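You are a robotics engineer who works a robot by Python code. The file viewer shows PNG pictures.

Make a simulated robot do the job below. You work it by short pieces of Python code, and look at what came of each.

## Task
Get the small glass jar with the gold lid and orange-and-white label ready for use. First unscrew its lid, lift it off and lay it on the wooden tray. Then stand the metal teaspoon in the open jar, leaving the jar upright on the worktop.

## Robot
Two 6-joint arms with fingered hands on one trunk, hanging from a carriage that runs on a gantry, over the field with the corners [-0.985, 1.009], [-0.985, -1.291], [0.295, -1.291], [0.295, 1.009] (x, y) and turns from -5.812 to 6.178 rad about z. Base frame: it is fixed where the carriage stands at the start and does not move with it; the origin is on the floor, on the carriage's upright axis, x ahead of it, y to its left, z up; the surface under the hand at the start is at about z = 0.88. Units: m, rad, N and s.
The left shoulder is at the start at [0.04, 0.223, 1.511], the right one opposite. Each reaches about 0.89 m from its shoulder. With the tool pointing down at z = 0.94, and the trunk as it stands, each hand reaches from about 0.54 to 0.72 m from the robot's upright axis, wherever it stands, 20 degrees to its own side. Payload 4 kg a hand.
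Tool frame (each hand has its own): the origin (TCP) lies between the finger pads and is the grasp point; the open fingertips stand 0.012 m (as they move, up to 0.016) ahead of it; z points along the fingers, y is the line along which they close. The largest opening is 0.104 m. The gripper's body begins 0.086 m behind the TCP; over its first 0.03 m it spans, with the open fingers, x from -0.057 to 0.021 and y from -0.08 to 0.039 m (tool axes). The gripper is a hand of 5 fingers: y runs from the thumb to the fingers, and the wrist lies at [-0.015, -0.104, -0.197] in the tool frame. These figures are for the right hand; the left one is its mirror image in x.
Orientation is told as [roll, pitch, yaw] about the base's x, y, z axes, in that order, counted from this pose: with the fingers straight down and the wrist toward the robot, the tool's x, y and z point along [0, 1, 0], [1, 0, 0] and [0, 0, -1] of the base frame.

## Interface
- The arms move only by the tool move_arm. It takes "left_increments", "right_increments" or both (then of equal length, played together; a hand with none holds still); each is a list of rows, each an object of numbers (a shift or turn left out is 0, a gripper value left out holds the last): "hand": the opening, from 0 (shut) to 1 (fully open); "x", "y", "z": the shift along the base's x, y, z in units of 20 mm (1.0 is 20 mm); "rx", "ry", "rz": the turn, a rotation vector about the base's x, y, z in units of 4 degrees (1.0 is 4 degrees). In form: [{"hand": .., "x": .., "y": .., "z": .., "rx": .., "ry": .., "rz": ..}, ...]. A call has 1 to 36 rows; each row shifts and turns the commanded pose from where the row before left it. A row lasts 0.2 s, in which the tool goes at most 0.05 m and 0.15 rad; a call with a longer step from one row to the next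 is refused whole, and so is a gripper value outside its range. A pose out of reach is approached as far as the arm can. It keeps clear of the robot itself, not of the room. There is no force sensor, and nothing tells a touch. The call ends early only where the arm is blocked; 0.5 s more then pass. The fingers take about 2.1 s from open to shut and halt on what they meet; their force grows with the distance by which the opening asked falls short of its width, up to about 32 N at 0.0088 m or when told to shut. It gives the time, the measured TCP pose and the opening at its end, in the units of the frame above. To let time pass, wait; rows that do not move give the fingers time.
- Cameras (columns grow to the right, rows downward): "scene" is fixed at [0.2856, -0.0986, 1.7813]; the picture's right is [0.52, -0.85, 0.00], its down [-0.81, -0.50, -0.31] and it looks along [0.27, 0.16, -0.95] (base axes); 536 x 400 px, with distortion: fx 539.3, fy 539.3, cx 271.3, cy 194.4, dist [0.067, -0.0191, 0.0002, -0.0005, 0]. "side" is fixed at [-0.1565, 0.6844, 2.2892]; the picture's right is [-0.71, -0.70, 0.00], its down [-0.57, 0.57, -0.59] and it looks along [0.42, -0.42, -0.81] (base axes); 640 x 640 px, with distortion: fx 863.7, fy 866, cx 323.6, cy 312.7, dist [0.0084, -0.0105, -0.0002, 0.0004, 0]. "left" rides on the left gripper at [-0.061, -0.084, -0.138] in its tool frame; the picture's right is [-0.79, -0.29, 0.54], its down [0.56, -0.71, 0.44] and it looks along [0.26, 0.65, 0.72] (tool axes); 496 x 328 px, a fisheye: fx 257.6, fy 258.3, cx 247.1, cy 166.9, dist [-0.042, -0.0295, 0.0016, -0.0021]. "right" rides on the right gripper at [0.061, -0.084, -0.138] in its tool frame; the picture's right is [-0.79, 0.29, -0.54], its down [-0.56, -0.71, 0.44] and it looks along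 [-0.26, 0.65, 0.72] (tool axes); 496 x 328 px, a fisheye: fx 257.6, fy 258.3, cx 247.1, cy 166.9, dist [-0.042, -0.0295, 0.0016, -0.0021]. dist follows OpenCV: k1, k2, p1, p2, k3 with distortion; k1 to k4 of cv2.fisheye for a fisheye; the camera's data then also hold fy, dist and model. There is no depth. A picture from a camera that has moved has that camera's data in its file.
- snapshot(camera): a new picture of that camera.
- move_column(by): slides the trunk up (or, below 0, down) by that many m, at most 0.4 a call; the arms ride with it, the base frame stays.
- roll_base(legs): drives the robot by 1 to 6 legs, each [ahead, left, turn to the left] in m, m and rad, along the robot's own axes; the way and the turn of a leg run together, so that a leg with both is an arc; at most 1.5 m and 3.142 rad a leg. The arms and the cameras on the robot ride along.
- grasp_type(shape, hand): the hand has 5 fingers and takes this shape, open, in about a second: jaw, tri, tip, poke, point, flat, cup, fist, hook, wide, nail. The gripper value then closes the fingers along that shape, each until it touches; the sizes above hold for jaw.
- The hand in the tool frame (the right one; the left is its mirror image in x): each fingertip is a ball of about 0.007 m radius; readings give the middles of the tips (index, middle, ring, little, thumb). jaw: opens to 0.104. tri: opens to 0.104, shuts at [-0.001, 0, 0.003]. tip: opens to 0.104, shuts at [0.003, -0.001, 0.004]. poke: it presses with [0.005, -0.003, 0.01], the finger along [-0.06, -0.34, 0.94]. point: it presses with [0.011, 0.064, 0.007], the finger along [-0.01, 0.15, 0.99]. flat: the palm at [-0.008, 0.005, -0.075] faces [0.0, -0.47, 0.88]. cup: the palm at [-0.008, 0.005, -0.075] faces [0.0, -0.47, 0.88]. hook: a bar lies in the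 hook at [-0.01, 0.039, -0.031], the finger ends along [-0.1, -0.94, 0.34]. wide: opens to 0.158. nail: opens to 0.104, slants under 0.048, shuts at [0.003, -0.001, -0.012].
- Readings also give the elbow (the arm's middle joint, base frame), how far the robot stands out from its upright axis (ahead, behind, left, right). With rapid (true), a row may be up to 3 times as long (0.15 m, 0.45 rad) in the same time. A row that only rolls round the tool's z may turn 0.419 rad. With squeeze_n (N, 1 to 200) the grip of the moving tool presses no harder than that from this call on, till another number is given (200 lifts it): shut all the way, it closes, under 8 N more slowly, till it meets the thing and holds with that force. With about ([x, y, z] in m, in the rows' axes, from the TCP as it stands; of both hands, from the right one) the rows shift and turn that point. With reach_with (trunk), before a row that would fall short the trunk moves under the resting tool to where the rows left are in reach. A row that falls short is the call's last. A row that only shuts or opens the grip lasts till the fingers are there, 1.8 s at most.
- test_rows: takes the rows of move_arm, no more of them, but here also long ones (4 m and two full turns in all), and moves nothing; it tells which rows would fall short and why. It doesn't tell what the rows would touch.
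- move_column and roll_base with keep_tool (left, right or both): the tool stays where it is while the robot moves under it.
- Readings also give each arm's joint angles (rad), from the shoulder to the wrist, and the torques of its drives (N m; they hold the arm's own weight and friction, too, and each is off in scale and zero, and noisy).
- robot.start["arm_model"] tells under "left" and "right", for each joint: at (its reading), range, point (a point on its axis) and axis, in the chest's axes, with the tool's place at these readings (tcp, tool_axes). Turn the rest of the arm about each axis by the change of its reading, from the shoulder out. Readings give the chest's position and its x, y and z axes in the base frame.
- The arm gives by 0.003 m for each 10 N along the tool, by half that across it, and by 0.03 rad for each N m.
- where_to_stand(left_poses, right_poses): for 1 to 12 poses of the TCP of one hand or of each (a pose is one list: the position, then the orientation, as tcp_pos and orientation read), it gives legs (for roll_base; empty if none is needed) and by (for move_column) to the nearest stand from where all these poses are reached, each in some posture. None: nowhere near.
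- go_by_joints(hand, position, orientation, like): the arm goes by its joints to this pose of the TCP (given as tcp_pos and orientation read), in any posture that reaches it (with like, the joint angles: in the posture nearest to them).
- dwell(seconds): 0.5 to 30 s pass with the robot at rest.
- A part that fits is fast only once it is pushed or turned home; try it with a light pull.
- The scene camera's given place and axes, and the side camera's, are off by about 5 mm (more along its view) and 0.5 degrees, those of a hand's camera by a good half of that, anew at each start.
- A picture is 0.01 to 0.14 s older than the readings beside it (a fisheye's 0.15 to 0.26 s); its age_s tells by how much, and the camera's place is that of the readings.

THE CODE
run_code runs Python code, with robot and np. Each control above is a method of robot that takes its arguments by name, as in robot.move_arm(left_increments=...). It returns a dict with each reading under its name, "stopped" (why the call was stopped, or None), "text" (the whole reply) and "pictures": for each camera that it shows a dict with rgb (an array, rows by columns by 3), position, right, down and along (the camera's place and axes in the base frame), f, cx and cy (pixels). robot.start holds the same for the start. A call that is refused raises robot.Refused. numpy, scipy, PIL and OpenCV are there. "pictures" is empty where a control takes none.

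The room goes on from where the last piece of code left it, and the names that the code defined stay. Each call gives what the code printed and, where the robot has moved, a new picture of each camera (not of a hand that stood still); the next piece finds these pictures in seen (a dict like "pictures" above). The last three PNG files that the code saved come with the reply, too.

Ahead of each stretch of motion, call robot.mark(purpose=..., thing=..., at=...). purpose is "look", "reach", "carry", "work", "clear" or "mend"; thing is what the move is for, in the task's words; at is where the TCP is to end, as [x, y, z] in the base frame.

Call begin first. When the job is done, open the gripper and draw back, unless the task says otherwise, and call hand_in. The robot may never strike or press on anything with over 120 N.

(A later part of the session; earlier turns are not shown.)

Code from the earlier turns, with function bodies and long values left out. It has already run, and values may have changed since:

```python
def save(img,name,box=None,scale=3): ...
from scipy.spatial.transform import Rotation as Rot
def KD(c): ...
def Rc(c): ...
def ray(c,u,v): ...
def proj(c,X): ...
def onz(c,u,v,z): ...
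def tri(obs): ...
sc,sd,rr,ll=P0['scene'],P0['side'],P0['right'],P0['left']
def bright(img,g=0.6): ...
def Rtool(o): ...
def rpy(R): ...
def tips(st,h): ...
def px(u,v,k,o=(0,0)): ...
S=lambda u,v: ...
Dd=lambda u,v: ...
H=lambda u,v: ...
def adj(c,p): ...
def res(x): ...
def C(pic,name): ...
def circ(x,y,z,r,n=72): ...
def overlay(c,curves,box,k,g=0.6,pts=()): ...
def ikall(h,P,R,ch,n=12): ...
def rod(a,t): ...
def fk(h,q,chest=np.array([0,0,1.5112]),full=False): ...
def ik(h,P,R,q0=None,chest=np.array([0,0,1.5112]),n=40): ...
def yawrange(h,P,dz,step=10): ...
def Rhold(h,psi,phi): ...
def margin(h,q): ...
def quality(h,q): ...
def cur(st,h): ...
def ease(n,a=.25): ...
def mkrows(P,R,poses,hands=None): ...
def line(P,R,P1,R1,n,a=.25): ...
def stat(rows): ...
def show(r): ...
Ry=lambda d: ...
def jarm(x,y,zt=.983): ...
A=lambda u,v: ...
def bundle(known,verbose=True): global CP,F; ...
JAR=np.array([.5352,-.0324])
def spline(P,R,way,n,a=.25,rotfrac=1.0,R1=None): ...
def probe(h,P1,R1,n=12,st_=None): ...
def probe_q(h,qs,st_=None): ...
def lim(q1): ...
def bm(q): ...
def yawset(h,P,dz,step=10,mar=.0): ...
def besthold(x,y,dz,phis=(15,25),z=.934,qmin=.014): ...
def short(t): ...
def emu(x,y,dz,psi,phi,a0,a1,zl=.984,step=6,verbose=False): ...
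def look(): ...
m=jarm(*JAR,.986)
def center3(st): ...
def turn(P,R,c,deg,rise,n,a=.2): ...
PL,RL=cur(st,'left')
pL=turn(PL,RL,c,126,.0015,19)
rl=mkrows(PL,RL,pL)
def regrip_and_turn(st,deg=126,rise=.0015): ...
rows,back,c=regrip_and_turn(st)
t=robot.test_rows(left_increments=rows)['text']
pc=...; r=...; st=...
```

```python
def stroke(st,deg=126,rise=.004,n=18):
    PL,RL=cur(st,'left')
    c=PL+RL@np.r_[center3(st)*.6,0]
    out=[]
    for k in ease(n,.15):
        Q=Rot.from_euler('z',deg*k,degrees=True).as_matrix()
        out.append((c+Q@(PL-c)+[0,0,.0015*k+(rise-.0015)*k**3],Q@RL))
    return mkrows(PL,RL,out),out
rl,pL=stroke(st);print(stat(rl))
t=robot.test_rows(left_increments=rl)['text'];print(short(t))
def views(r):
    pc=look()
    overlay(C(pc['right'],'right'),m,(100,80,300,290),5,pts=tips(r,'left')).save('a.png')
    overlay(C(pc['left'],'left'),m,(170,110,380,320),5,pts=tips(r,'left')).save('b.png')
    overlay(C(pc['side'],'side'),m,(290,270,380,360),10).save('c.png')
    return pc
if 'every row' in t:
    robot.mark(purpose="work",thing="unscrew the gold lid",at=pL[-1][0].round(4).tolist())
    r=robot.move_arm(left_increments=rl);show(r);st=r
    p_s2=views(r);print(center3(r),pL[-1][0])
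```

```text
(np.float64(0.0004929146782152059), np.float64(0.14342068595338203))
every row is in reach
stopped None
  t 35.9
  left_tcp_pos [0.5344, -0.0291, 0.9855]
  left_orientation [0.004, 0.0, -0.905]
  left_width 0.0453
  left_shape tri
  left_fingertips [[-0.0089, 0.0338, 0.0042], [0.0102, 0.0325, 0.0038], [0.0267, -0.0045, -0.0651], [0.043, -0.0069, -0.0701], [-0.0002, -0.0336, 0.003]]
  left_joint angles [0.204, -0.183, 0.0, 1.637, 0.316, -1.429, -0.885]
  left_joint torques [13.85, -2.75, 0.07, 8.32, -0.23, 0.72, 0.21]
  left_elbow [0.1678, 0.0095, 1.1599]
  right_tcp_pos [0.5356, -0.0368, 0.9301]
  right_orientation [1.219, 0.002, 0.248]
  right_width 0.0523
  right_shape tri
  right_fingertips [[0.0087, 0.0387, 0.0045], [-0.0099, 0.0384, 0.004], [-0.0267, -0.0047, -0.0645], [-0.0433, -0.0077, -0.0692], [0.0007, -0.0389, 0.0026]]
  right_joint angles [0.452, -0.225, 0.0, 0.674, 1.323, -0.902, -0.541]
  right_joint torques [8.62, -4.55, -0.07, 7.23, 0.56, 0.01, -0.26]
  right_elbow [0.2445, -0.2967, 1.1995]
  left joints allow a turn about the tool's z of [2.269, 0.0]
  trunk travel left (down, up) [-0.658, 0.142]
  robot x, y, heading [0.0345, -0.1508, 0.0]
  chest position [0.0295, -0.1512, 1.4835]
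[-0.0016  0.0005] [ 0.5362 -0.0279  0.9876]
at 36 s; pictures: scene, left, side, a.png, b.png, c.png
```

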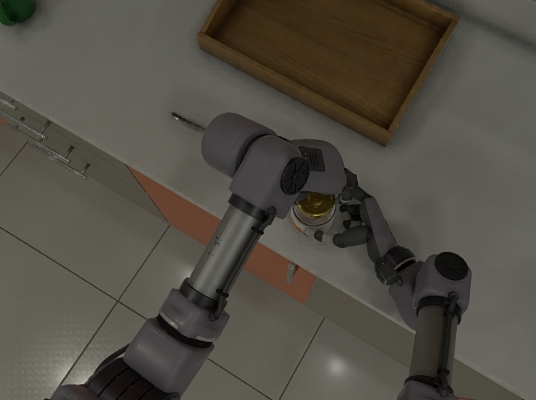

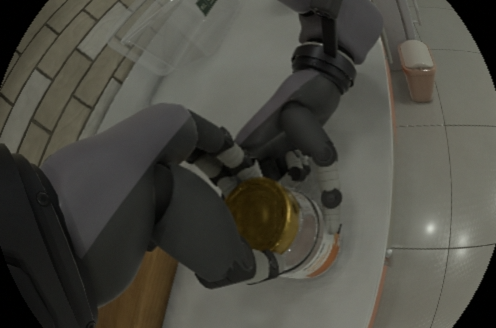

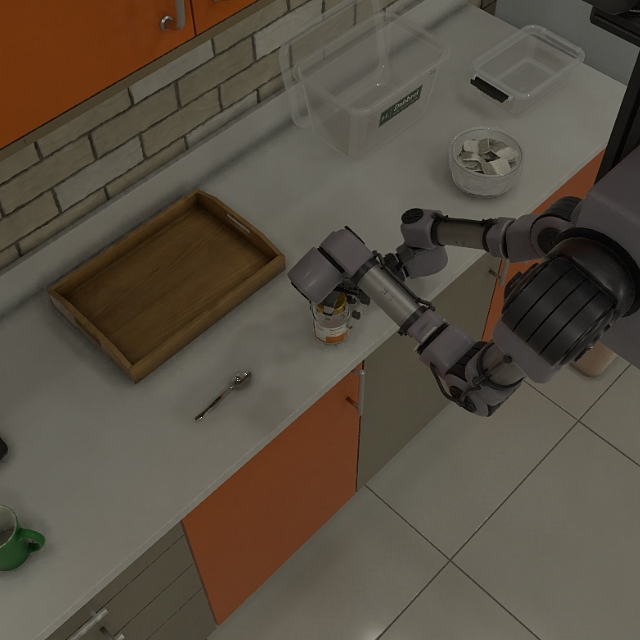

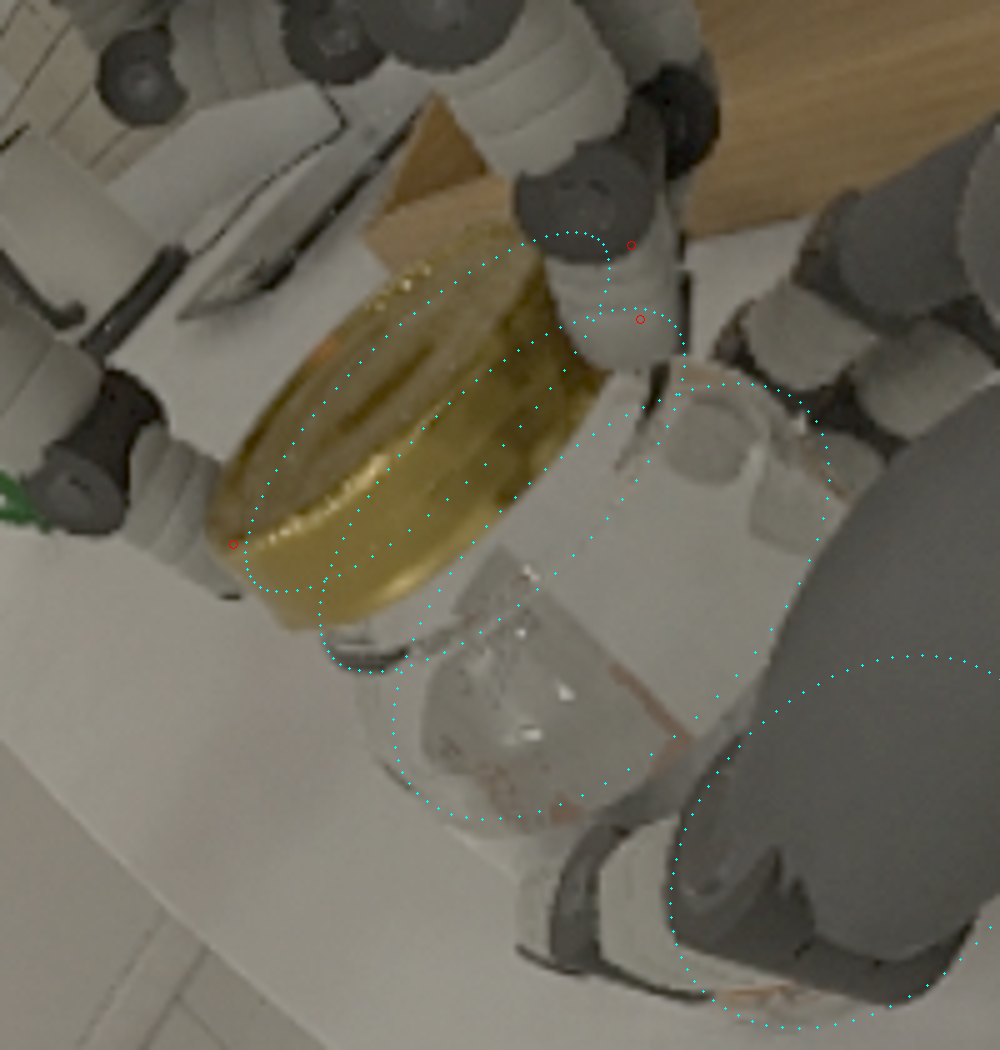

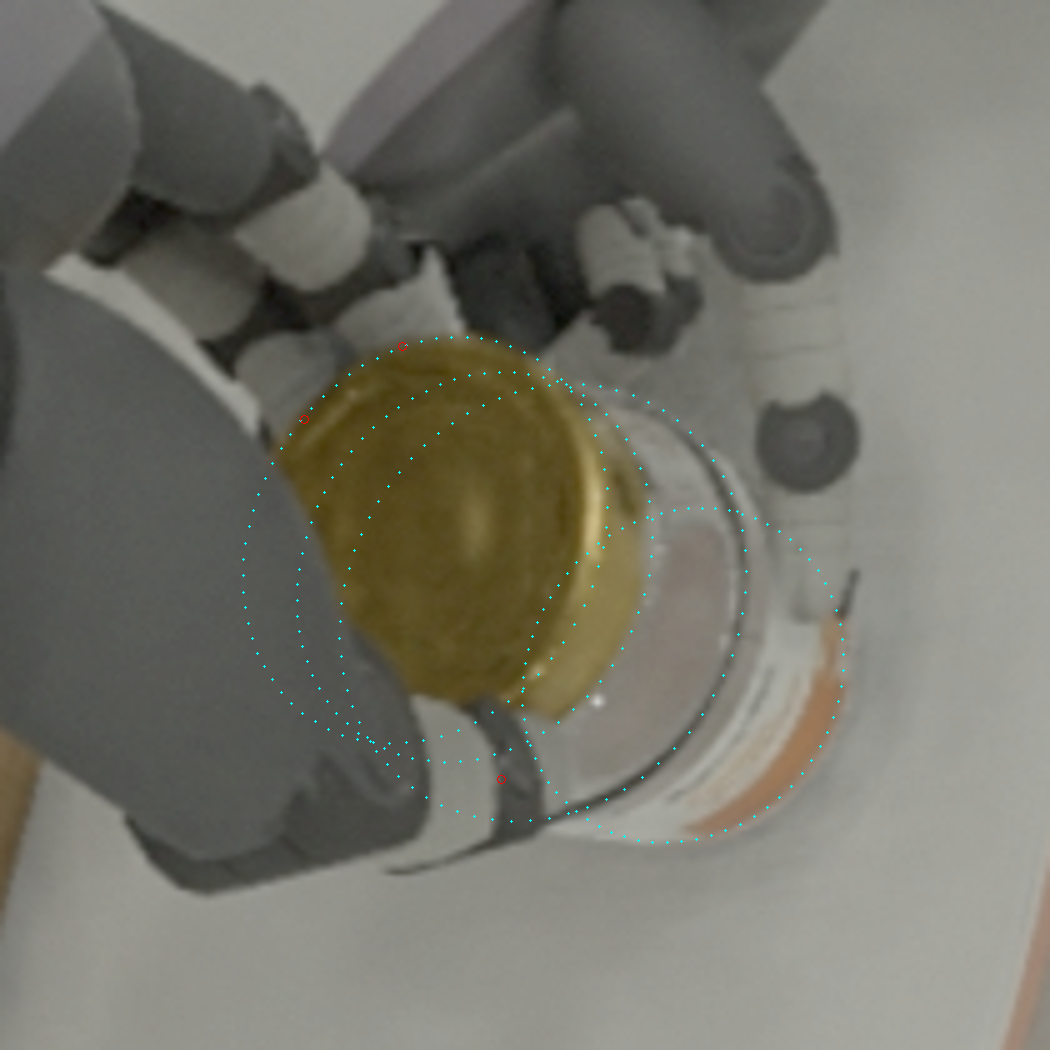

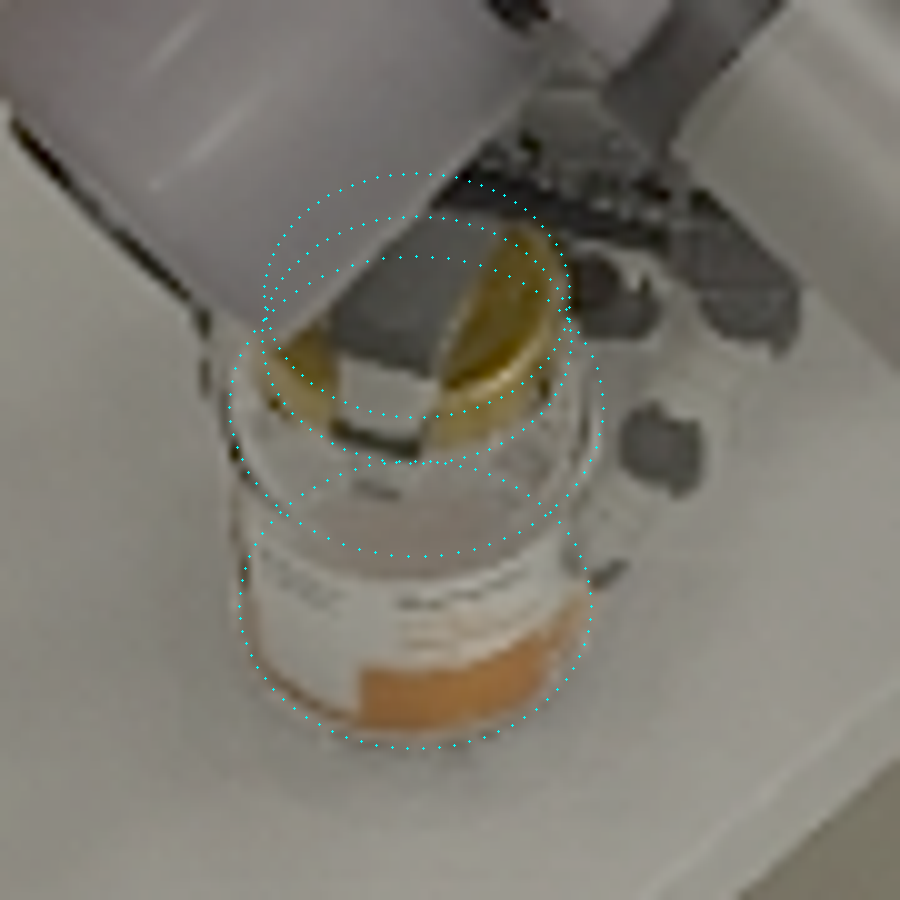

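```python
LID=np.array([.5353,-.030])
def regrip(z):
    global st,r
    robot.mark(purpose="work",thing="unscrew the gold lid: fresh grip for the next stroke",at=[*LID.tolist(),z])
    r=robot.move_arm(left_increments=[{'hand':.76}]);st=r
    PL,RL=cur(st,'left');print('after opening',PL,st['left_orientation'],st['right_tcp_pos'])
    y0=np.degrees(st['left_orientation'][2])
    back=[(PL+(np.r_[LID,z]-PL)*min(1,2*k),Ry(y0+(-178-y0)*k)) for k in ease(17,.12)]
    rows=mkrows(PL,RL,back)+[{'hand':0.0}];print(stat(rows))
    t=robot.test_rows(left_increments=rows)['text'];print(short(t))
    if 'every row' in t:
        r=robot.move_arm(left_increments=rows);show(r);st=r
regrip(.9852)
p_g3=views(r);print(center3(r))
```

```text
after opening [ 0.5357 -0.0295  0.9876] [0.005, 0.003, -0.909] [0.5357, -0.0373, 0.9297]
(np.float64(0.000332003674678459), np.float64(0.14689668369165396))
every row is in reach
stopped None
  t 43.0
  left_tcp_pos [0.5332, -0.0317, 0.9849]
  left_orientation [0.001, -0.005, -3.105]
  left_width 0.0529
  left_shape tri
  left_fingertips [[-0.0076, 0.0323, 0.0038], [0.0108, 0.0326, 0.0036], [0.027, -0.0071, -0.0565], [0.0415, -0.0104, -0.0642], [-0.0001, -0.0356, 0.0032]]
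  left_joint angles [0.881, -0.274, 0.0, 0.424, 0.014, -1.951, -2.834]
  left_joint torques [20.18, -2.72, 0.09, 5.16, -0.67, -0.65, 0.14]
  left_elbow [0.3439, -0.0215, 1.2976]
  right_tcp_pos [0.5358, -0.037, 0.9297]
  right_orientation [1.221, 0.004, 0.246]
  right_width 0.0524
  right_shape tri
  right_fingertips [[0.0087, 0.0387, 0.0045], [-0.01, 0.0382, 0.0043], [-0.0267, -0.0047, -0.0645], [-0.0433, -0.0077, -0.0692], [0.0009, -0.0386, 0.0035]]
  right_joint angles [0.452, -0.223, 0.0, 0.672, 1.325, -0.901, -0.543]
  right_joint torques [8.64, -6.37, 0.6, 9.0, 0.95, -0.7, -0.12]
  right_elbow [0.2442, -0.2974, 1.1967]
  left joints allow a turn about the tool's z of [0.175, -2.094]
  trunk travel left (down, up) [-0.658, 0.142]
  robot x, y, heading [0.0345, -0.1508, 0.0]
  chest position [0.0296, -0.1512, 1.4835]
[ 0.0021 -0.001 ]
at 43 s; pictures: scene, left, side, a.png, b.png, c.png
```

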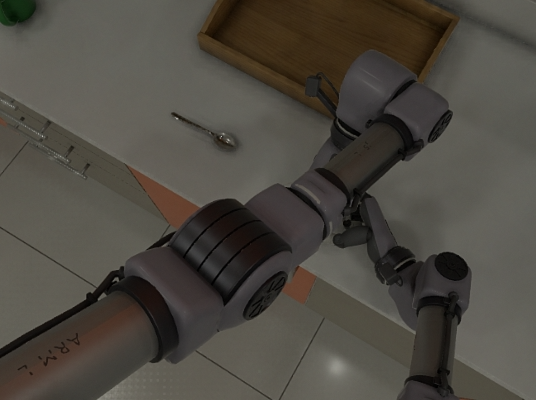

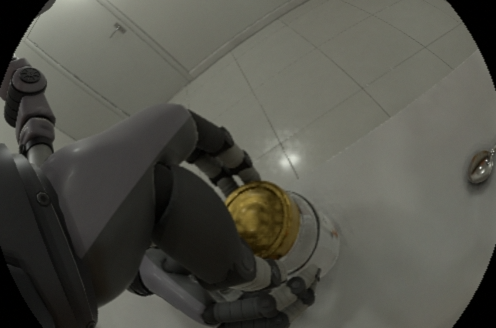

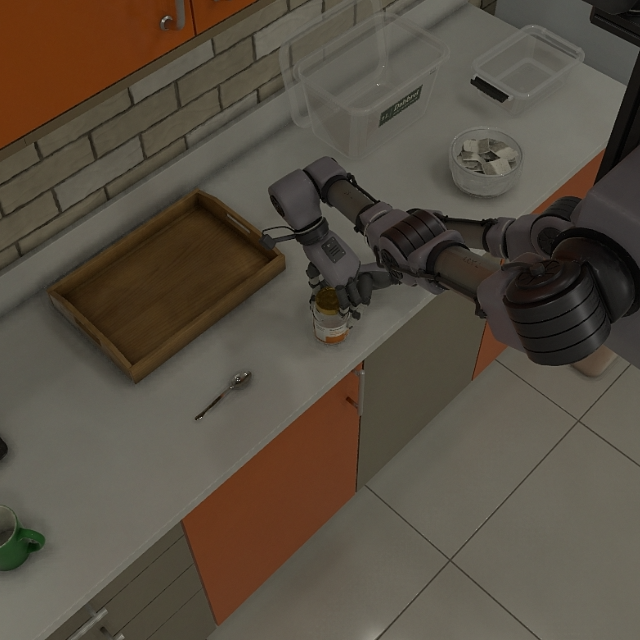

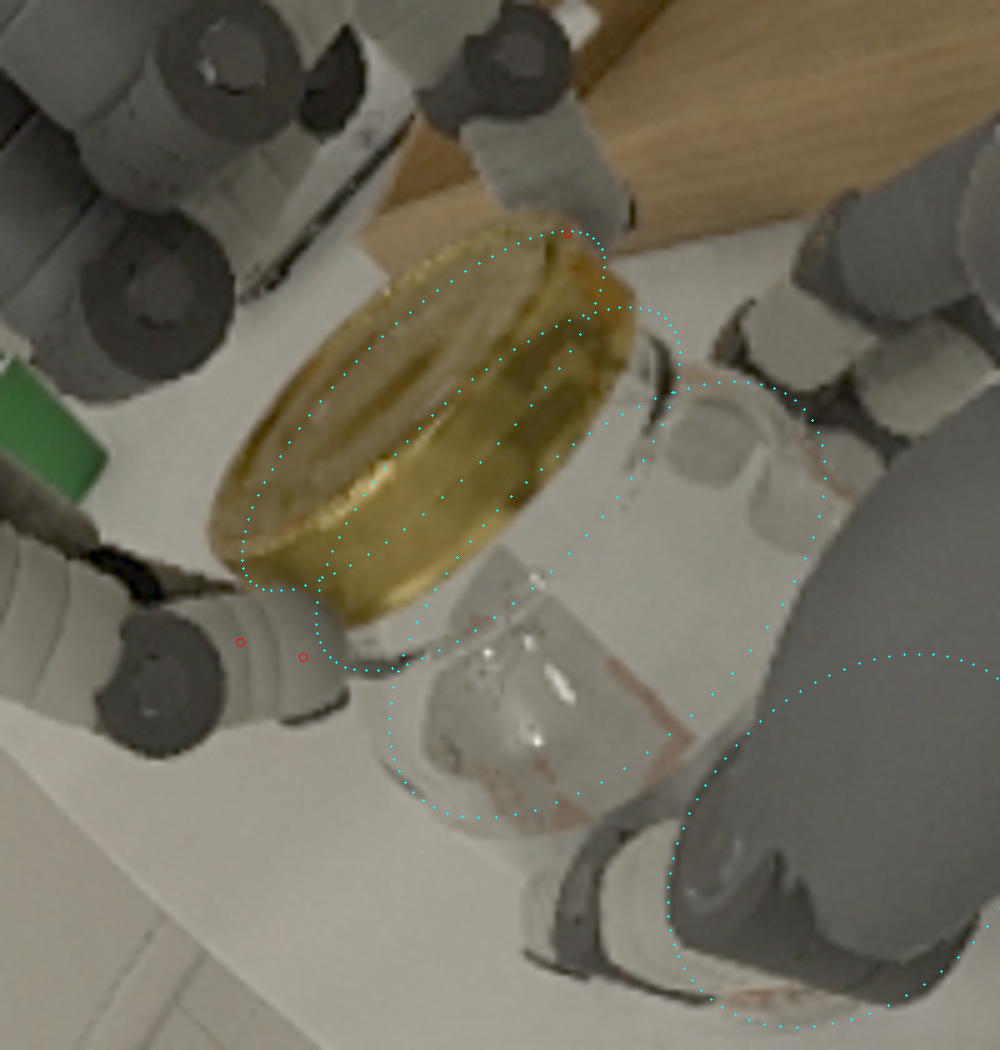

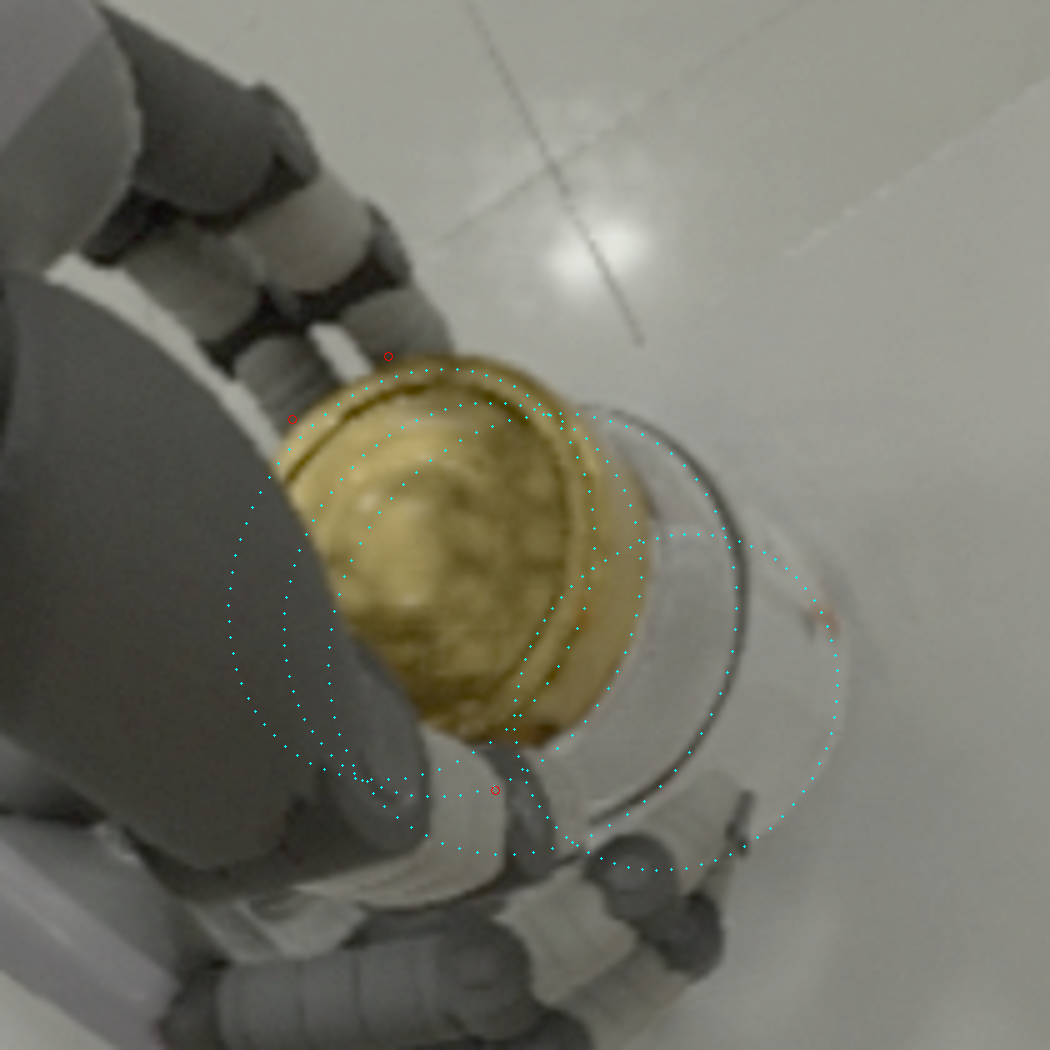

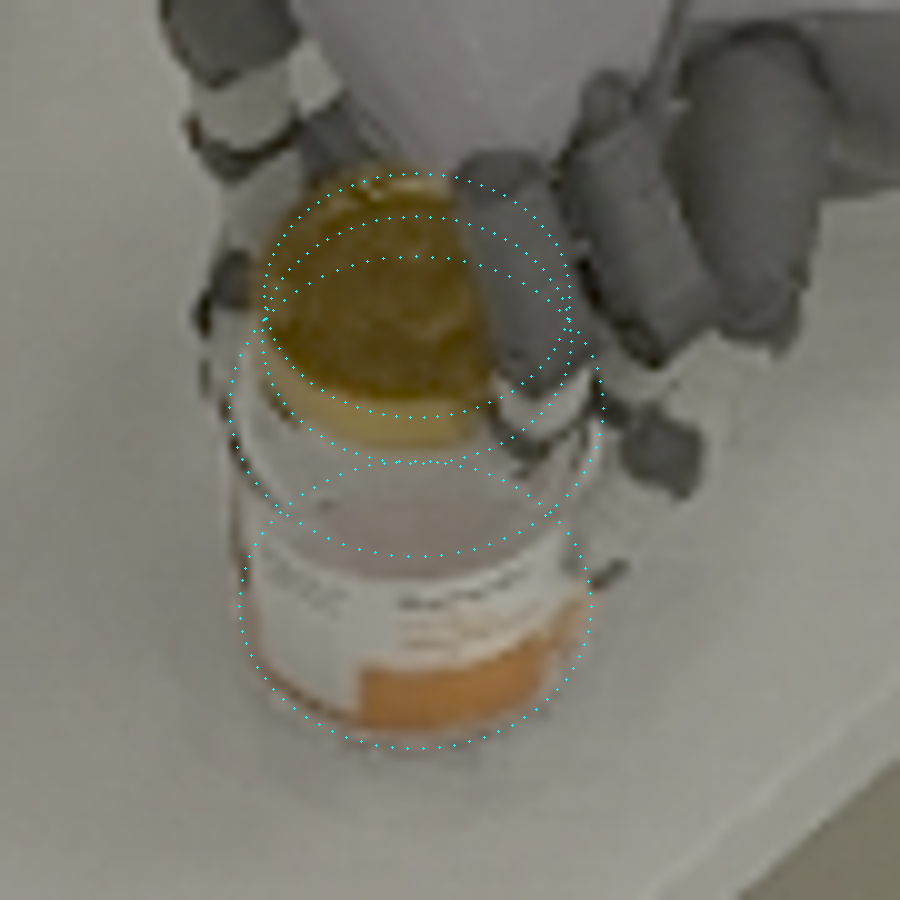

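```python
def stroke(st,deg=126,rise=.0045,n=18):
    PL,RL=cur(st,'left')
    c=np.r_[(PL[:2]+np.array([.5352,-.0305]))/2,PL[2]]
    out=[]
    for k in ease(n,.15):
        Q=Rot.from_euler('z',deg*k,degrees=True).as_matrix()
        out.append((c+Q@(PL-c)+[0,0,.0017*k+(rise-.0017)*k**3],Q@RL))
    return mkrows(PL,RL,out),out
rl,pL=stroke(st);print(stat(rl))
t=robot.test_rows(left_increments=rl)['text'];print(short(t))
if 'every row' in t:
    robot.mark(purpose="work",thing="unscrew the gold lid",at=pL[-1][0].round(4).tolist())
    r=robot.move_arm(left_increments=rl);show(r);st=r
    p_s3=views(r);print(center3(r),pL[-1][0])
```

```text
(np.float64(0.0005555777533343105), np.float64(0.14342068595338203))
every row is in reach
stopped None
  t 47.1
  left_tcp_pos [0.5356, -0.0302, 0.9901]
  left_orientation [0.0, -0.009, -0.902]
  left_width 0.0439
  left_shape tri
  left_fingertips [[-0.0076, 0.0323, 0.0038], [0.01, 0.0308, 0.0035], [0.0275, -0.0037, -0.0667], [0.0429, -0.0073, -0.0698], [-0.0004, -0.0349, 0.0027]]
  left_joint angles [0.206, -0.183, 0.0, 1.646, 0.323, -1.433, -0.878]
  left_joint torques [12.36, -2.39, -0.01, 6.92, -0.35, 0.51, 0.08]
  left_elbow [0.1687, 0.0109, 1.1566]
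  right_tcp_pos [0.5358, -0.0368, 0.9298]
  right_orientation [1.221, 0.002, 0.246]
  right_width 0.0525
  right_shape tri
  right_fingertips [[0.0087, 0.0387, 0.0045], [-0.0104, 0.0389, 0.004], [-0.0267, -0.0047, -0.0645], [-0.0433, -0.0077, -0.0692], [-0.0006, -0.0389, 0.0031]]
  right_joint angles [0.452, -0.223, 0.0, 0.674, 1.325, -0.901, -0.543]
  right_joint torques [8.97, -5.22, 0.07, 8.17, 0.78, -0.33, -0.18]
  right_elbow [0.2443, -0.2969, 1.1954]
  left joints allow a turn about the tool's z of [2.269, 0.0]
  trunk travel left (down, up) [-0.658, 0.142]
  robot x, y, heading [0.0345, -0.1508, 0.0]
  chest position [0.0296, -0.1512, 1.4835]
[-0.0016 -0.001 ] [ 0.5353 -0.0316  0.9894]
at 47 s; pictures: scene, left, side, a.png, b.png, c.png
```

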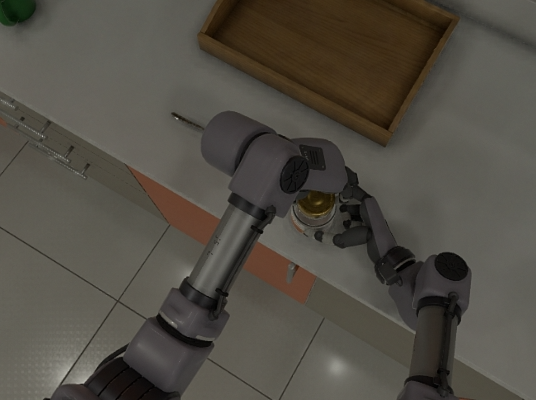

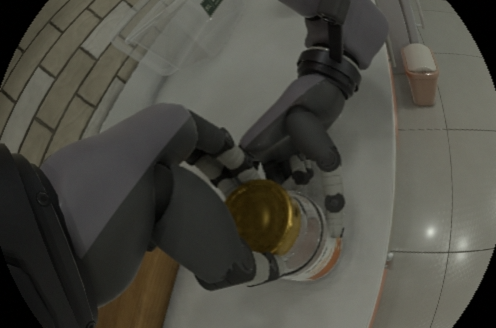

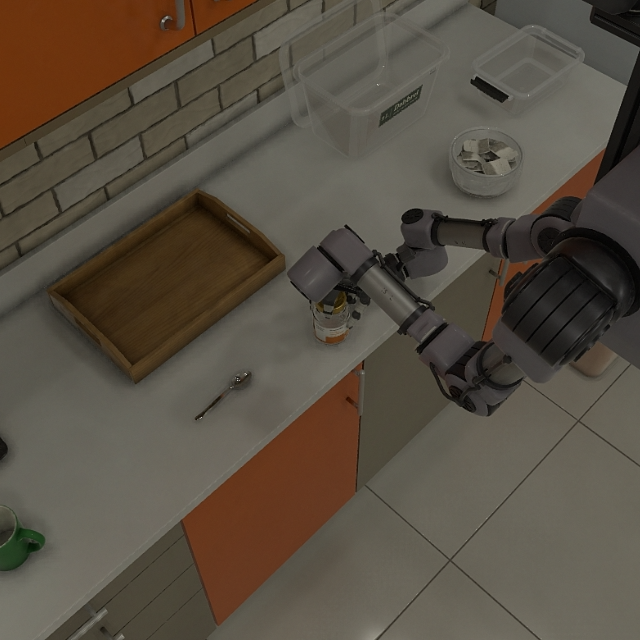

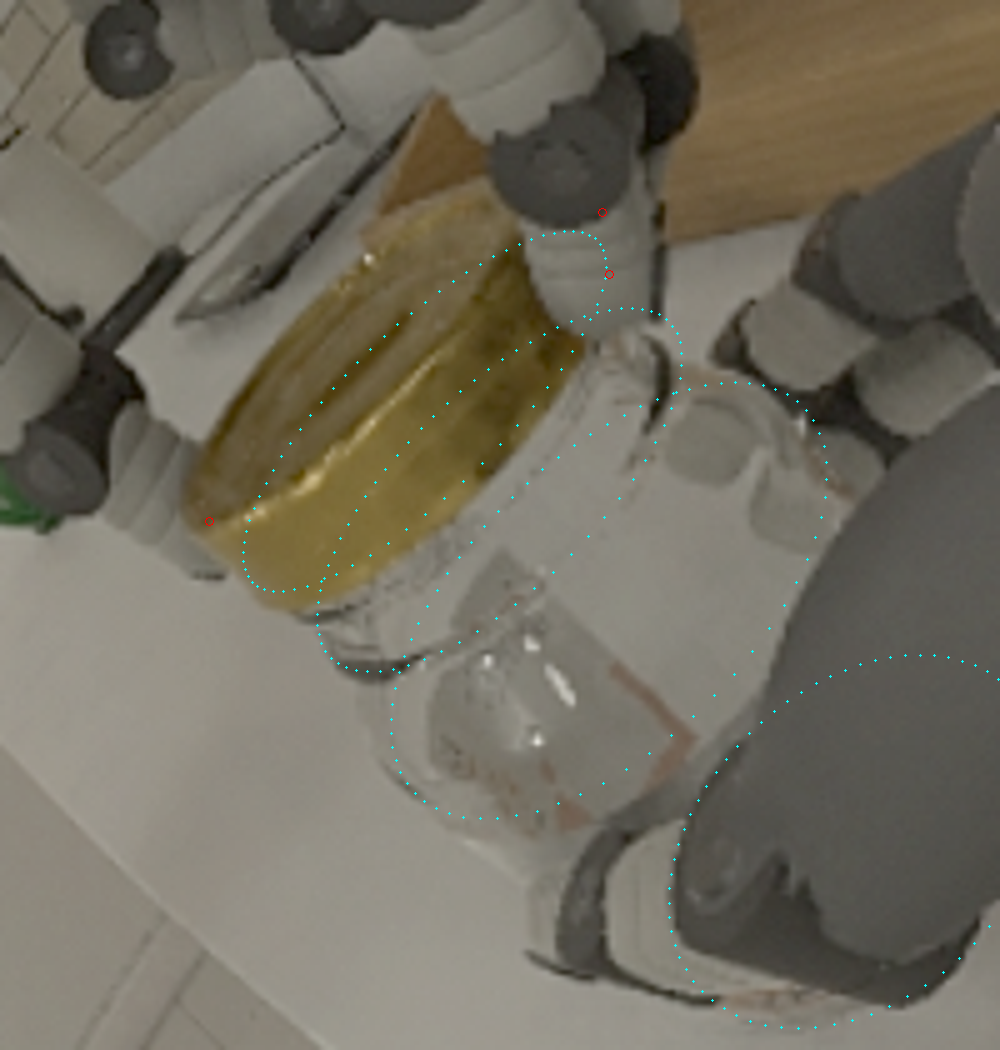

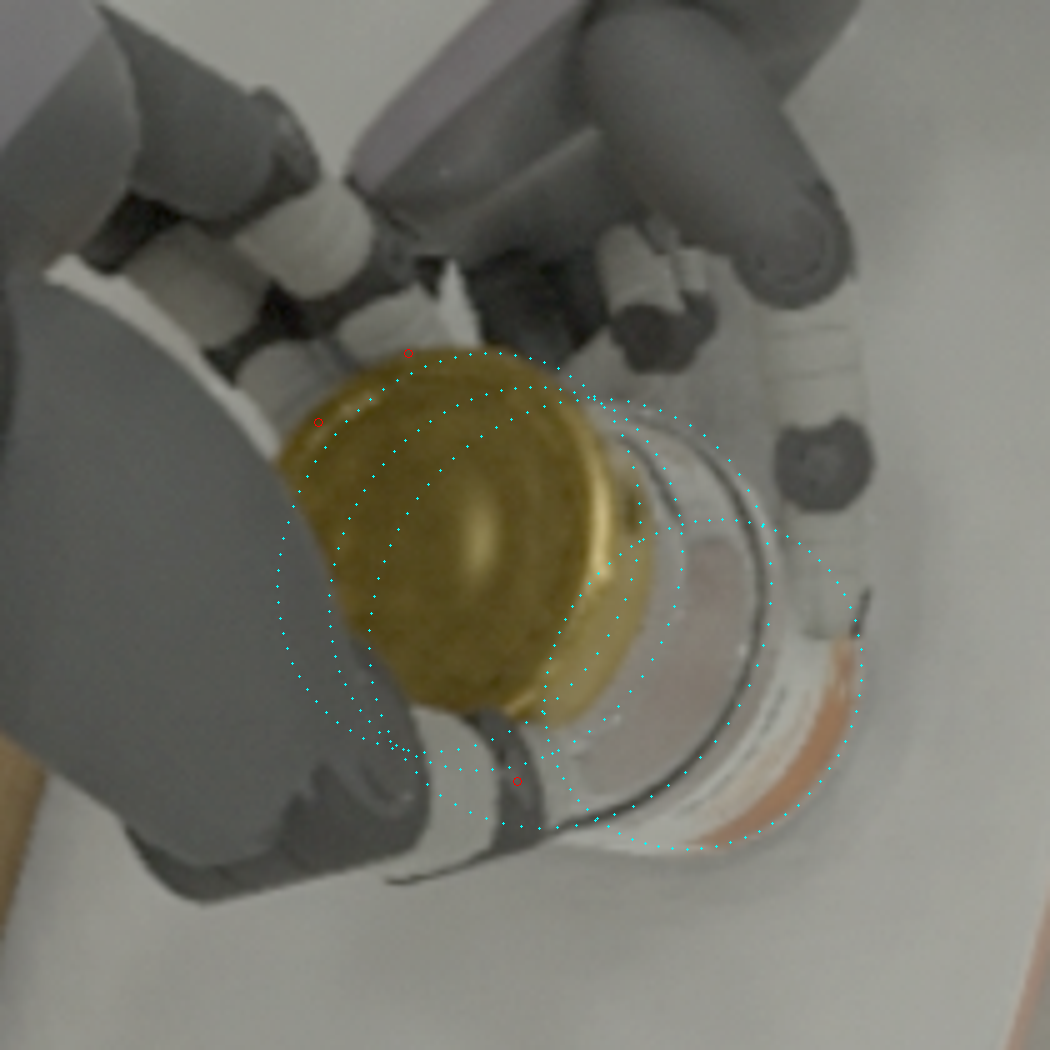

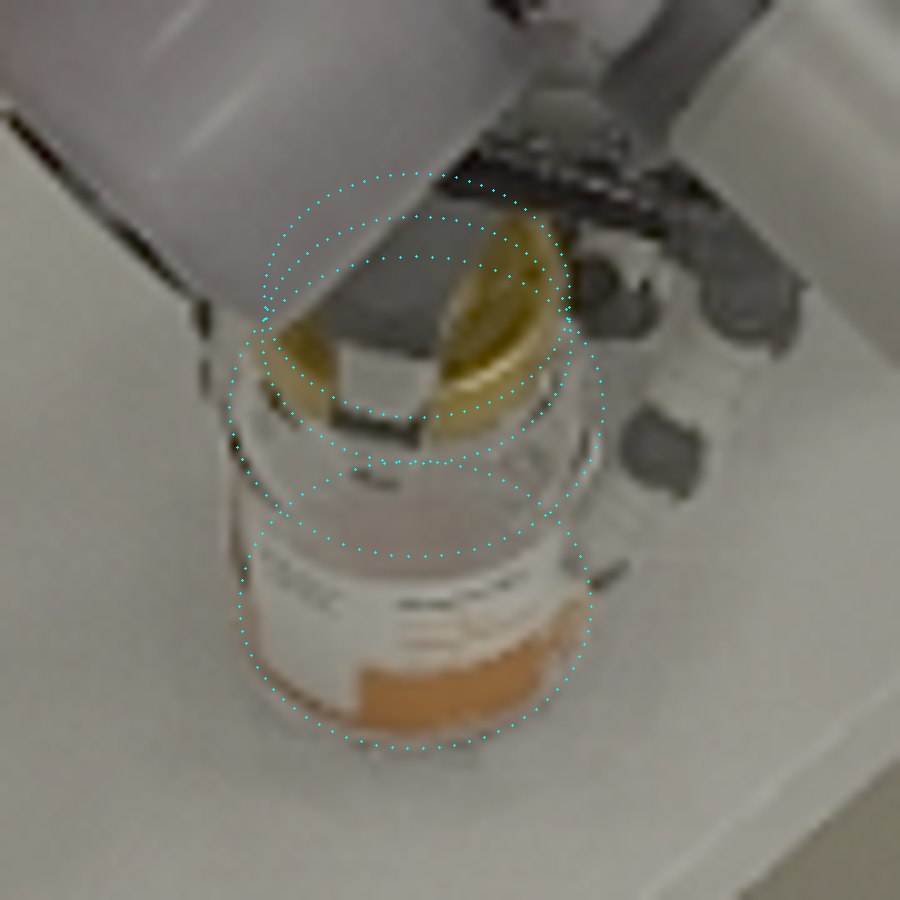

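```python
def Rins(psi,lean): return Rtool([np.radians(90-lean),0,np.radians(psi)])
PIN=np.array([.574,.263,.882])
def evalstand(bx,by,dz,ty,tyaw,psi,verbose=False):
    ch=np.array([bx,by,1.5112+dz]);o={}
    q,e=ik('left',np.array([.795,ty,.90]),Ry(tyaw),None,ch);o['tray']=(round(e,4),round(bm(q),2),round(quality('left',q),3))
    q,e=ik('left',PIN,Ry(0),None,ch);o['pin']=(round(e,4),round(bm(q),2),round(quality('left',q),3),q.round(1).tolist())
    q,e=ik('left',PIN+[0,0,.08],Ry(0),q,ch)
    w=[]
    for p,R in line(PIN+[0,0,.08],Ry(0),np.r_[JAR,1.13],Rins(psi,15),10,1e-3):
        q,e=ik('left',p,R,q,ch);w.append((e,bm(q),quality('left',q),margin('left',q)))
    w=np.array(w);o['path']=(w[:,0].max().round(4),w[:,1].min().round(2),w[:,2].min().round(3),q.round(1).tolist())
    q,e=ik('left',np.r_[JAR,1.0],Rins(psi,15),q,ch);o['ins']=(round(e,4),round(bm(q),2),round(quality('left',q),3),q.round(1).tolist())
    return {k:tuple(float(x) if not isinstance(x,list) else x for x in v) for k,v in o.items()}
for a in[(.15,-.10,-.08,.12,-10,-100),(.15,-.10,-.12,.12,-10,-100),(.13,-.15,-.12,.08,-10,-100),(.13,-.15,-.12,.08,-10,-80),(.17,-.15,-.08,.08,-20,-90),(.19,-.12,-.03,.12,0,-100),(.13,-.1,-.12,.12,0,-120)]:
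    print(a,evalstand(*a))
save(bright(sd['rgb']),'a.png',(170,180,300,290),9)
save(bright(sc['rgb']),'b.png',(360,0,470,150),7)
```

```text
(0.15, -0.1, -0.08, 0.12, -10, -100) {'tray': (0.0, 0.22, 0.087), 'pin': (0.0, 0.52, 0.091, [-0.2, 0.3, 0.0, 1.8, 0.3, -0.9, 0.1]), 'path': (0.0318, -0.18, 0.053, [-0.4, -0.4, 0.0, 2.5, 0.8, -1.4, -2.5]), 'ins': (0.0, 0.01, 0.069, [-0.5, -0.2, 0.0, 2.2, 1.1, -1.0, -2.7])}
(0.15, -0.1, -0.12, 0.12, -10, -100) {'tray': (0.0002, 0.22, 0.097), 'pin': (0.0001, 0.57, 0.09, [-0.2, 0.4, 0.0, 1.9, 0.3, -1.0, 0.1]), 'path': (0.0896, -0.18, 0.05, [-0.4, -0.4, 0.0, 2.5, 0.7, -1.5, -2.4]), 'ins': (0.0, -0.06, 0.067, [-0.5, -0.3, 0.0, 2.3, 1.0, -1.1, -2.6])}
(0.13, -0.15, -0.12, 0.08, -10, -100) {'tray': (0.0, 0.26, 0.094), 'pin': (0.0001, 0.71, 0.089, [-0.2, 0.5, 0.0, 1.8, 0.4, -1.0, 0.1]), 'path': (0.0538, 0.13, 0.053, [-0.3, -0.1, 0.0, 2.5, 0.9, -1.3, -2.1]), 'ins': (0.0, 0.23, 0.063, [-0.4, 0.0, 0.0, 2.3, 1.1, -0.9, -2.5])}
(0.13, -0.15, -0.12, 0.08, -10, -80) {'tray': (0.0, 0.26, 0.094), 'pin': (0.0001, 0.71, 0.089, [-0.2, 0.5, 0.0, 1.8, 0.4, -1.0, 0.1]), 'path': (0.113, -0.18, 0.055, [-0.4, -0.4, 0.0, 2.5, 0.5, -1.3, -2.4]), 'ins': (0.0007, -0.18, 0.068, [-0.5, -0.4, 0.0, 2.3, 0.8, -0.8, -2.6])}
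(0.17, -0.15, -0.08, 0.08, -20, -90) {'tray': (0.0, 0.26, 0.093), 'pin': (0.0, 0.7, 0.085, [-0.3, 0.5, 0.0, 1.8, 0.4, -0.8, 0.1]), 'path': (0.0654, -0.18, 0.056, [-0.6, -0.4, 0.0, 2.5, 0.8, -1.2, -2.4]), 'ins': (0.0001, 0.09, 0.059, [-0.6, -0.1, 0.0, 2.3, 1.1, -0.8, -2.7])}
(0.19, -0.12, -0.03, 0.12, 0, -100) {'tray': (0.0, 0.18, 0.075), 'pin': (0.0001, 0.56, 0.08, [-0.3, 0.3, 0.0, 1.7, 0.3, -0.7, 0.1]), 'path': (0.0002, -0.01, 0.056, [-0.6, -0.2, 0.0, 2.5, 1.0, -1.1, -2.6]), 'ins': (0.0, 0.16, 0.06, [-0.6, -0.1, 0.0, 2.1, 1.3, -0.9, -2.9])}
(0.13, -0.1, -0.12, 0.12, 0, -120) {'tray': (0.0, 0.2, 0.089), 'pin': (0.0, 0.55, 0.092, [-0.1, 0.3, 0.0, 1.9, 0.3, -1.1, 0.1]), 'path': (0.0001, 0.25, 0.053, [-0.2, 0.0, 0.0, 2.5, 1.2, -1.4, -2.1]), 'ins': (0.0, 0.26, 0.074, [-0.3, 0.0, 0.0, 2.2, 1.3, -1.3, -2.6])}
at 47 s; pictures: a.png, b.png
```

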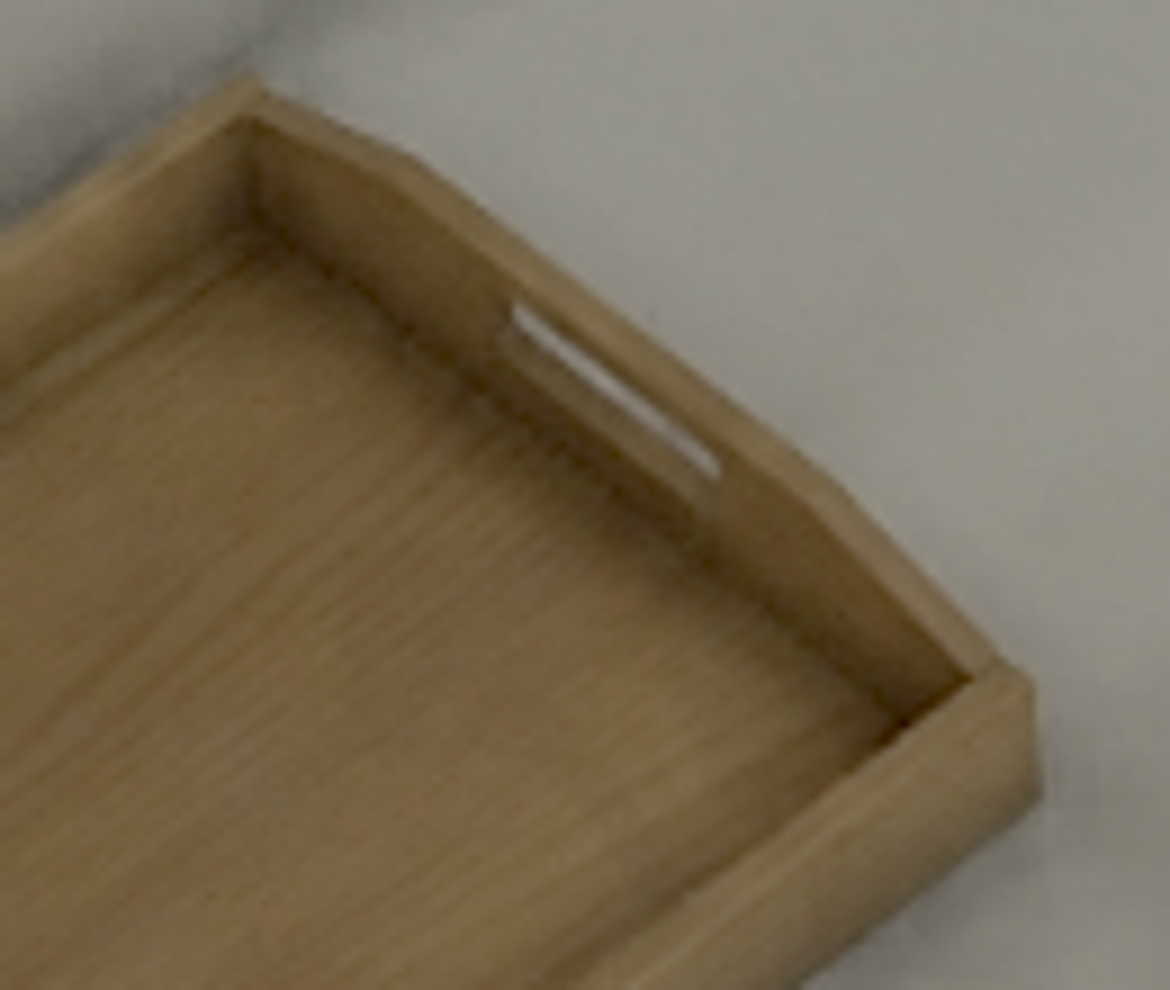

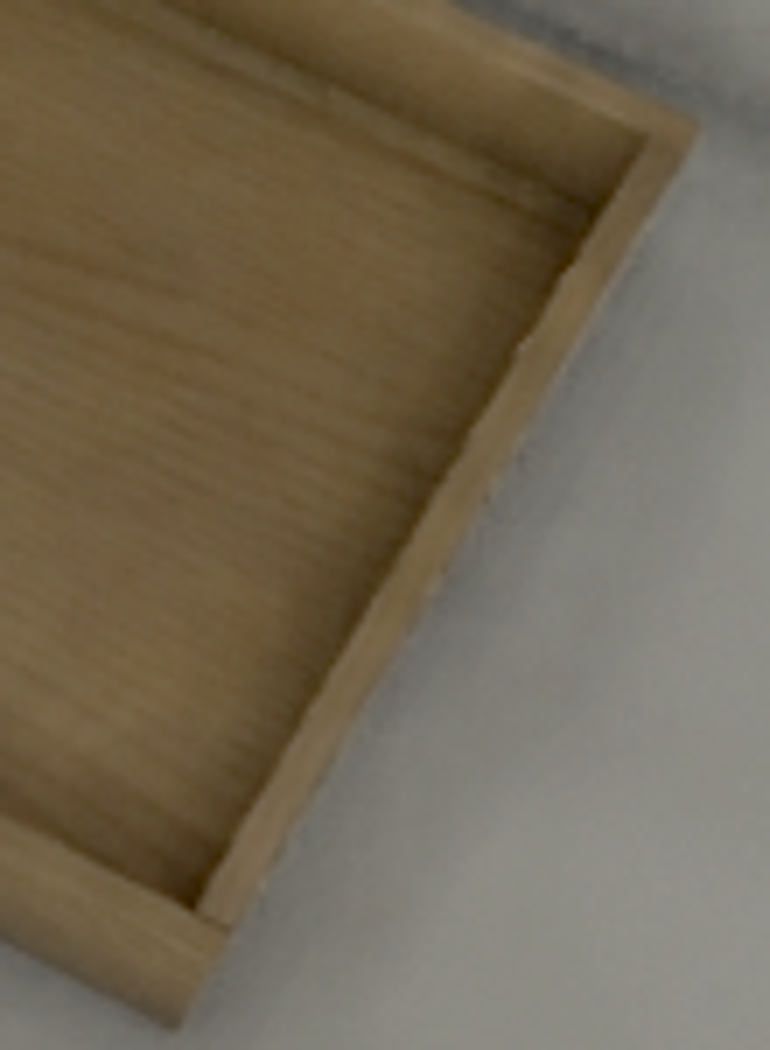

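```python
cs=C(sd,'side')
Xt=onz(cs,*px(250,118,9,(170,180)),.923)
o,d=ray(cs,*px(250,222,9,(170,180)));tt=((Xt[:2]-o[:2])@d[:2])/(d[:2]@d[:2]);print(Xt,o+d*tt)
Xt=onz(cs,*px(1030,685,9,(170,180)),.923)
o,d=ray(cs,*px(1040,797,9,(170,180)));tt=((Xt[:2]-o[:2])@d[:2])/(d[:2]@d[:2]);print(Xt,o+d*tt)
for a in[(.16,-.1512,-.027,.08,-10,-120),(.18,-.1512,-.027,.08,-10,-120),(.18,-.1512,-.027,.08,-10,-135),(.14,-.1512,-.075,.08,-10,-125),(.17,-.1512,-.027,.07,0,-125)]:
    print(a,evalstand(*a))
```

```text
[ 0.9817 -0.0703  0.923 ] [ 0.984  -0.0667  0.8877]
[ 0.7163 -0.0786  0.923 ] [ 0.7159 -0.0791  0.8826]
(0.16, -0.1512, -0.027, 0.08, -10, -120) {'tray': (0.0001, 0.25, 0.072), 'pin': (0.0, 0.61, 0.075, [-0.2, 0.4, 0.0, 1.6, 0.4, -0.7, -0.0]), 'path': (0.0002, 0.6, 0.042, [-0.4, 0.4, 0.0, 2.3, 1.5, -1.0, -2.5]), 'ins': (0.0, 0.47, 0.074, [-0.3, 0.2, 0.0, 1.9, 1.6, -1.1, -2.9])}
(0.18, -0.1512, -0.027, 0.08, -10, -120) {'tray': (0.0, 0.22, 0.077), 'pin': (0.0001, 0.63, 0.075, [-0.2, 0.4, 0.0, 1.6, 0.4, -0.7, 0.0]), 'path': (0.0002, 0.64, 0.038, [-0.5, 0.4, 0.0, 2.4, 1.5, -1.0, -2.5]), 'ins': (0.0, 0.48, 0.072, [-0.4, 0.3, 0.0, 1.9, 1.6, -1.1, -2.9])}
(0.18, -0.1512, -0.027, 0.08, -10, -135) {'tray': (0.0, 0.22, 0.077), 'pin': (0.0001, 0.63, 0.075, [-0.2, 0.4, 0.0, 1.6, 0.4, -0.7, 0.0]), 'path': (0.0002, 0.73, 0.024, [-0.3, 0.5, 0.0, 2.2, 1.7, -1.2, -2.6]), 'ins': (0.0, 0.52, 0.089, [-0.2, 0.3, 0.0, 1.8, 1.7, -1.4, -2.9])}
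(0.14, -0.1512, -0.075, 0.08, -10, -125) {'tray': (0.0, 0.26, 0.084), 'pin': (0.0001, 0.66, 0.085, [-0.2, 0.4, 0.0, 1.7, 0.4, -0.9, 0.1]), 'path': (0.0002, 0.7, 0.041, [-0.3, 0.5, 0.0, 2.4, 1.6, -1.1, -2.3]), 'ins': (0.0, 0.52, 0.078, [-0.3, 0.3, 0.0, 2.0, 1.6, -1.2, -2.7])}
(0.17, -0.1512, -0.027, 0.07, 0, -125) {'tray': (0.0, 0.18, 0.067), 'pin': (0.0001, 0.62, 0.075, [-0.2, 0.4, 0.0, 1.6, 0.4, -0.7, 0.0]), 'path': (0.0002, 0.67, 0.036, [-0.4, 0.5, 0.0, 2.3, 1.6, -1.1, -2.5]), 'ins': (0.0, 0.49, 0.079, [-0.3, 0.3, 0.0, 1.9, 1.6, -1.2, -2.9])}
at 47 s; pictures: none, as the robot has not moved
```

```python
PL,RL=cur(st,'left')
pL=line(PL,RL,PL+[0,0,.03],RL,5,.4)
rl=mkrows(PL,RL,pL)
t=robot.test_rows(left_increments=rl)['text'];print(short(t))
if 'every row' not in t:
    pL=[(p,Ry(np.degrees(rpy(RL)[2])-4*max(0,(p[2]-PL[2]-.008)/.022))) for p,R in pL];rl=mkrows(PL,RL,pL)
    t=robot.test_rows(left_increments=rl)['text'];print(short(t))
if 'every row' in t:
    robot.mark(purpose="carry",thing="gold lid",at=[.795,.08,.899])
    r=robot.move_arm(left_increments=rl);show(r);st=r
    p_up=look()
    overlay(C(p_up['right'],'right'),m,(60,40,300,290),4.4,pts=tips(r,'left')).save('a.png')
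```

```text
every row is in reach
stopped None
  t 48.6
  left_tcp_pos [0.5364, -0.0305, 1.0183]
  left_orientation [0.001, -0.009, -0.908]
  left_width 0.0439
  left_shape tri
  left_fingertips [[-0.0076, 0.0323, 0.0038], [0.01, 0.0308, 0.0035], [0.0275, -0.0037, -0.0667], [0.0429, -0.0073, -0.0698], [-0.0004, -0.0349, 0.0027]]
  left_joint angles [0.222, -0.194, 0.0, 1.714, 0.309, -1.513, -0.852]
  left_joint torques [13.05, -2.42, 0.15, 6.7, -0.19, 0.44, 0.19]
  left_elbow [0.1754, 0.0077, 1.1601]
  right_tcp_pos [0.5358, -0.0371, 0.9298]
  right_orientation [1.221, 0.002, 0.246]
  right_width 0.0525
  right_shape tri
  right_fingertips [[0.0087, 0.0387, 0.0045], [-0.0104, 0.0389, 0.004], [-0.0267, -0.0047, -0.0645], [-0.0433, -0.0077, -0.0692], [-0.0006, -0.0389, 0.0031]]
  right_joint angles [0.452, -0.223, 0.0, 0.674, 1.325, -0.901, -0.543]
  right_joint torques [9.14, -5.53, 0.22, 8.23, 0.87, -0.45, -0.17]
  right_elbow [0.2443, -0.2969, 1.1954]
  left joints allow a turn about the tool's z of [1.047, 0.0]
  trunk travel left (down, up) [-0.658, 0.142]
  robot x, y, heading [0.0345, -0.1508, 0.0]
  chest position [0.0296, -0.1512, 1.4835]
at 49 s; pictures: scene, left, side, a.png
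```

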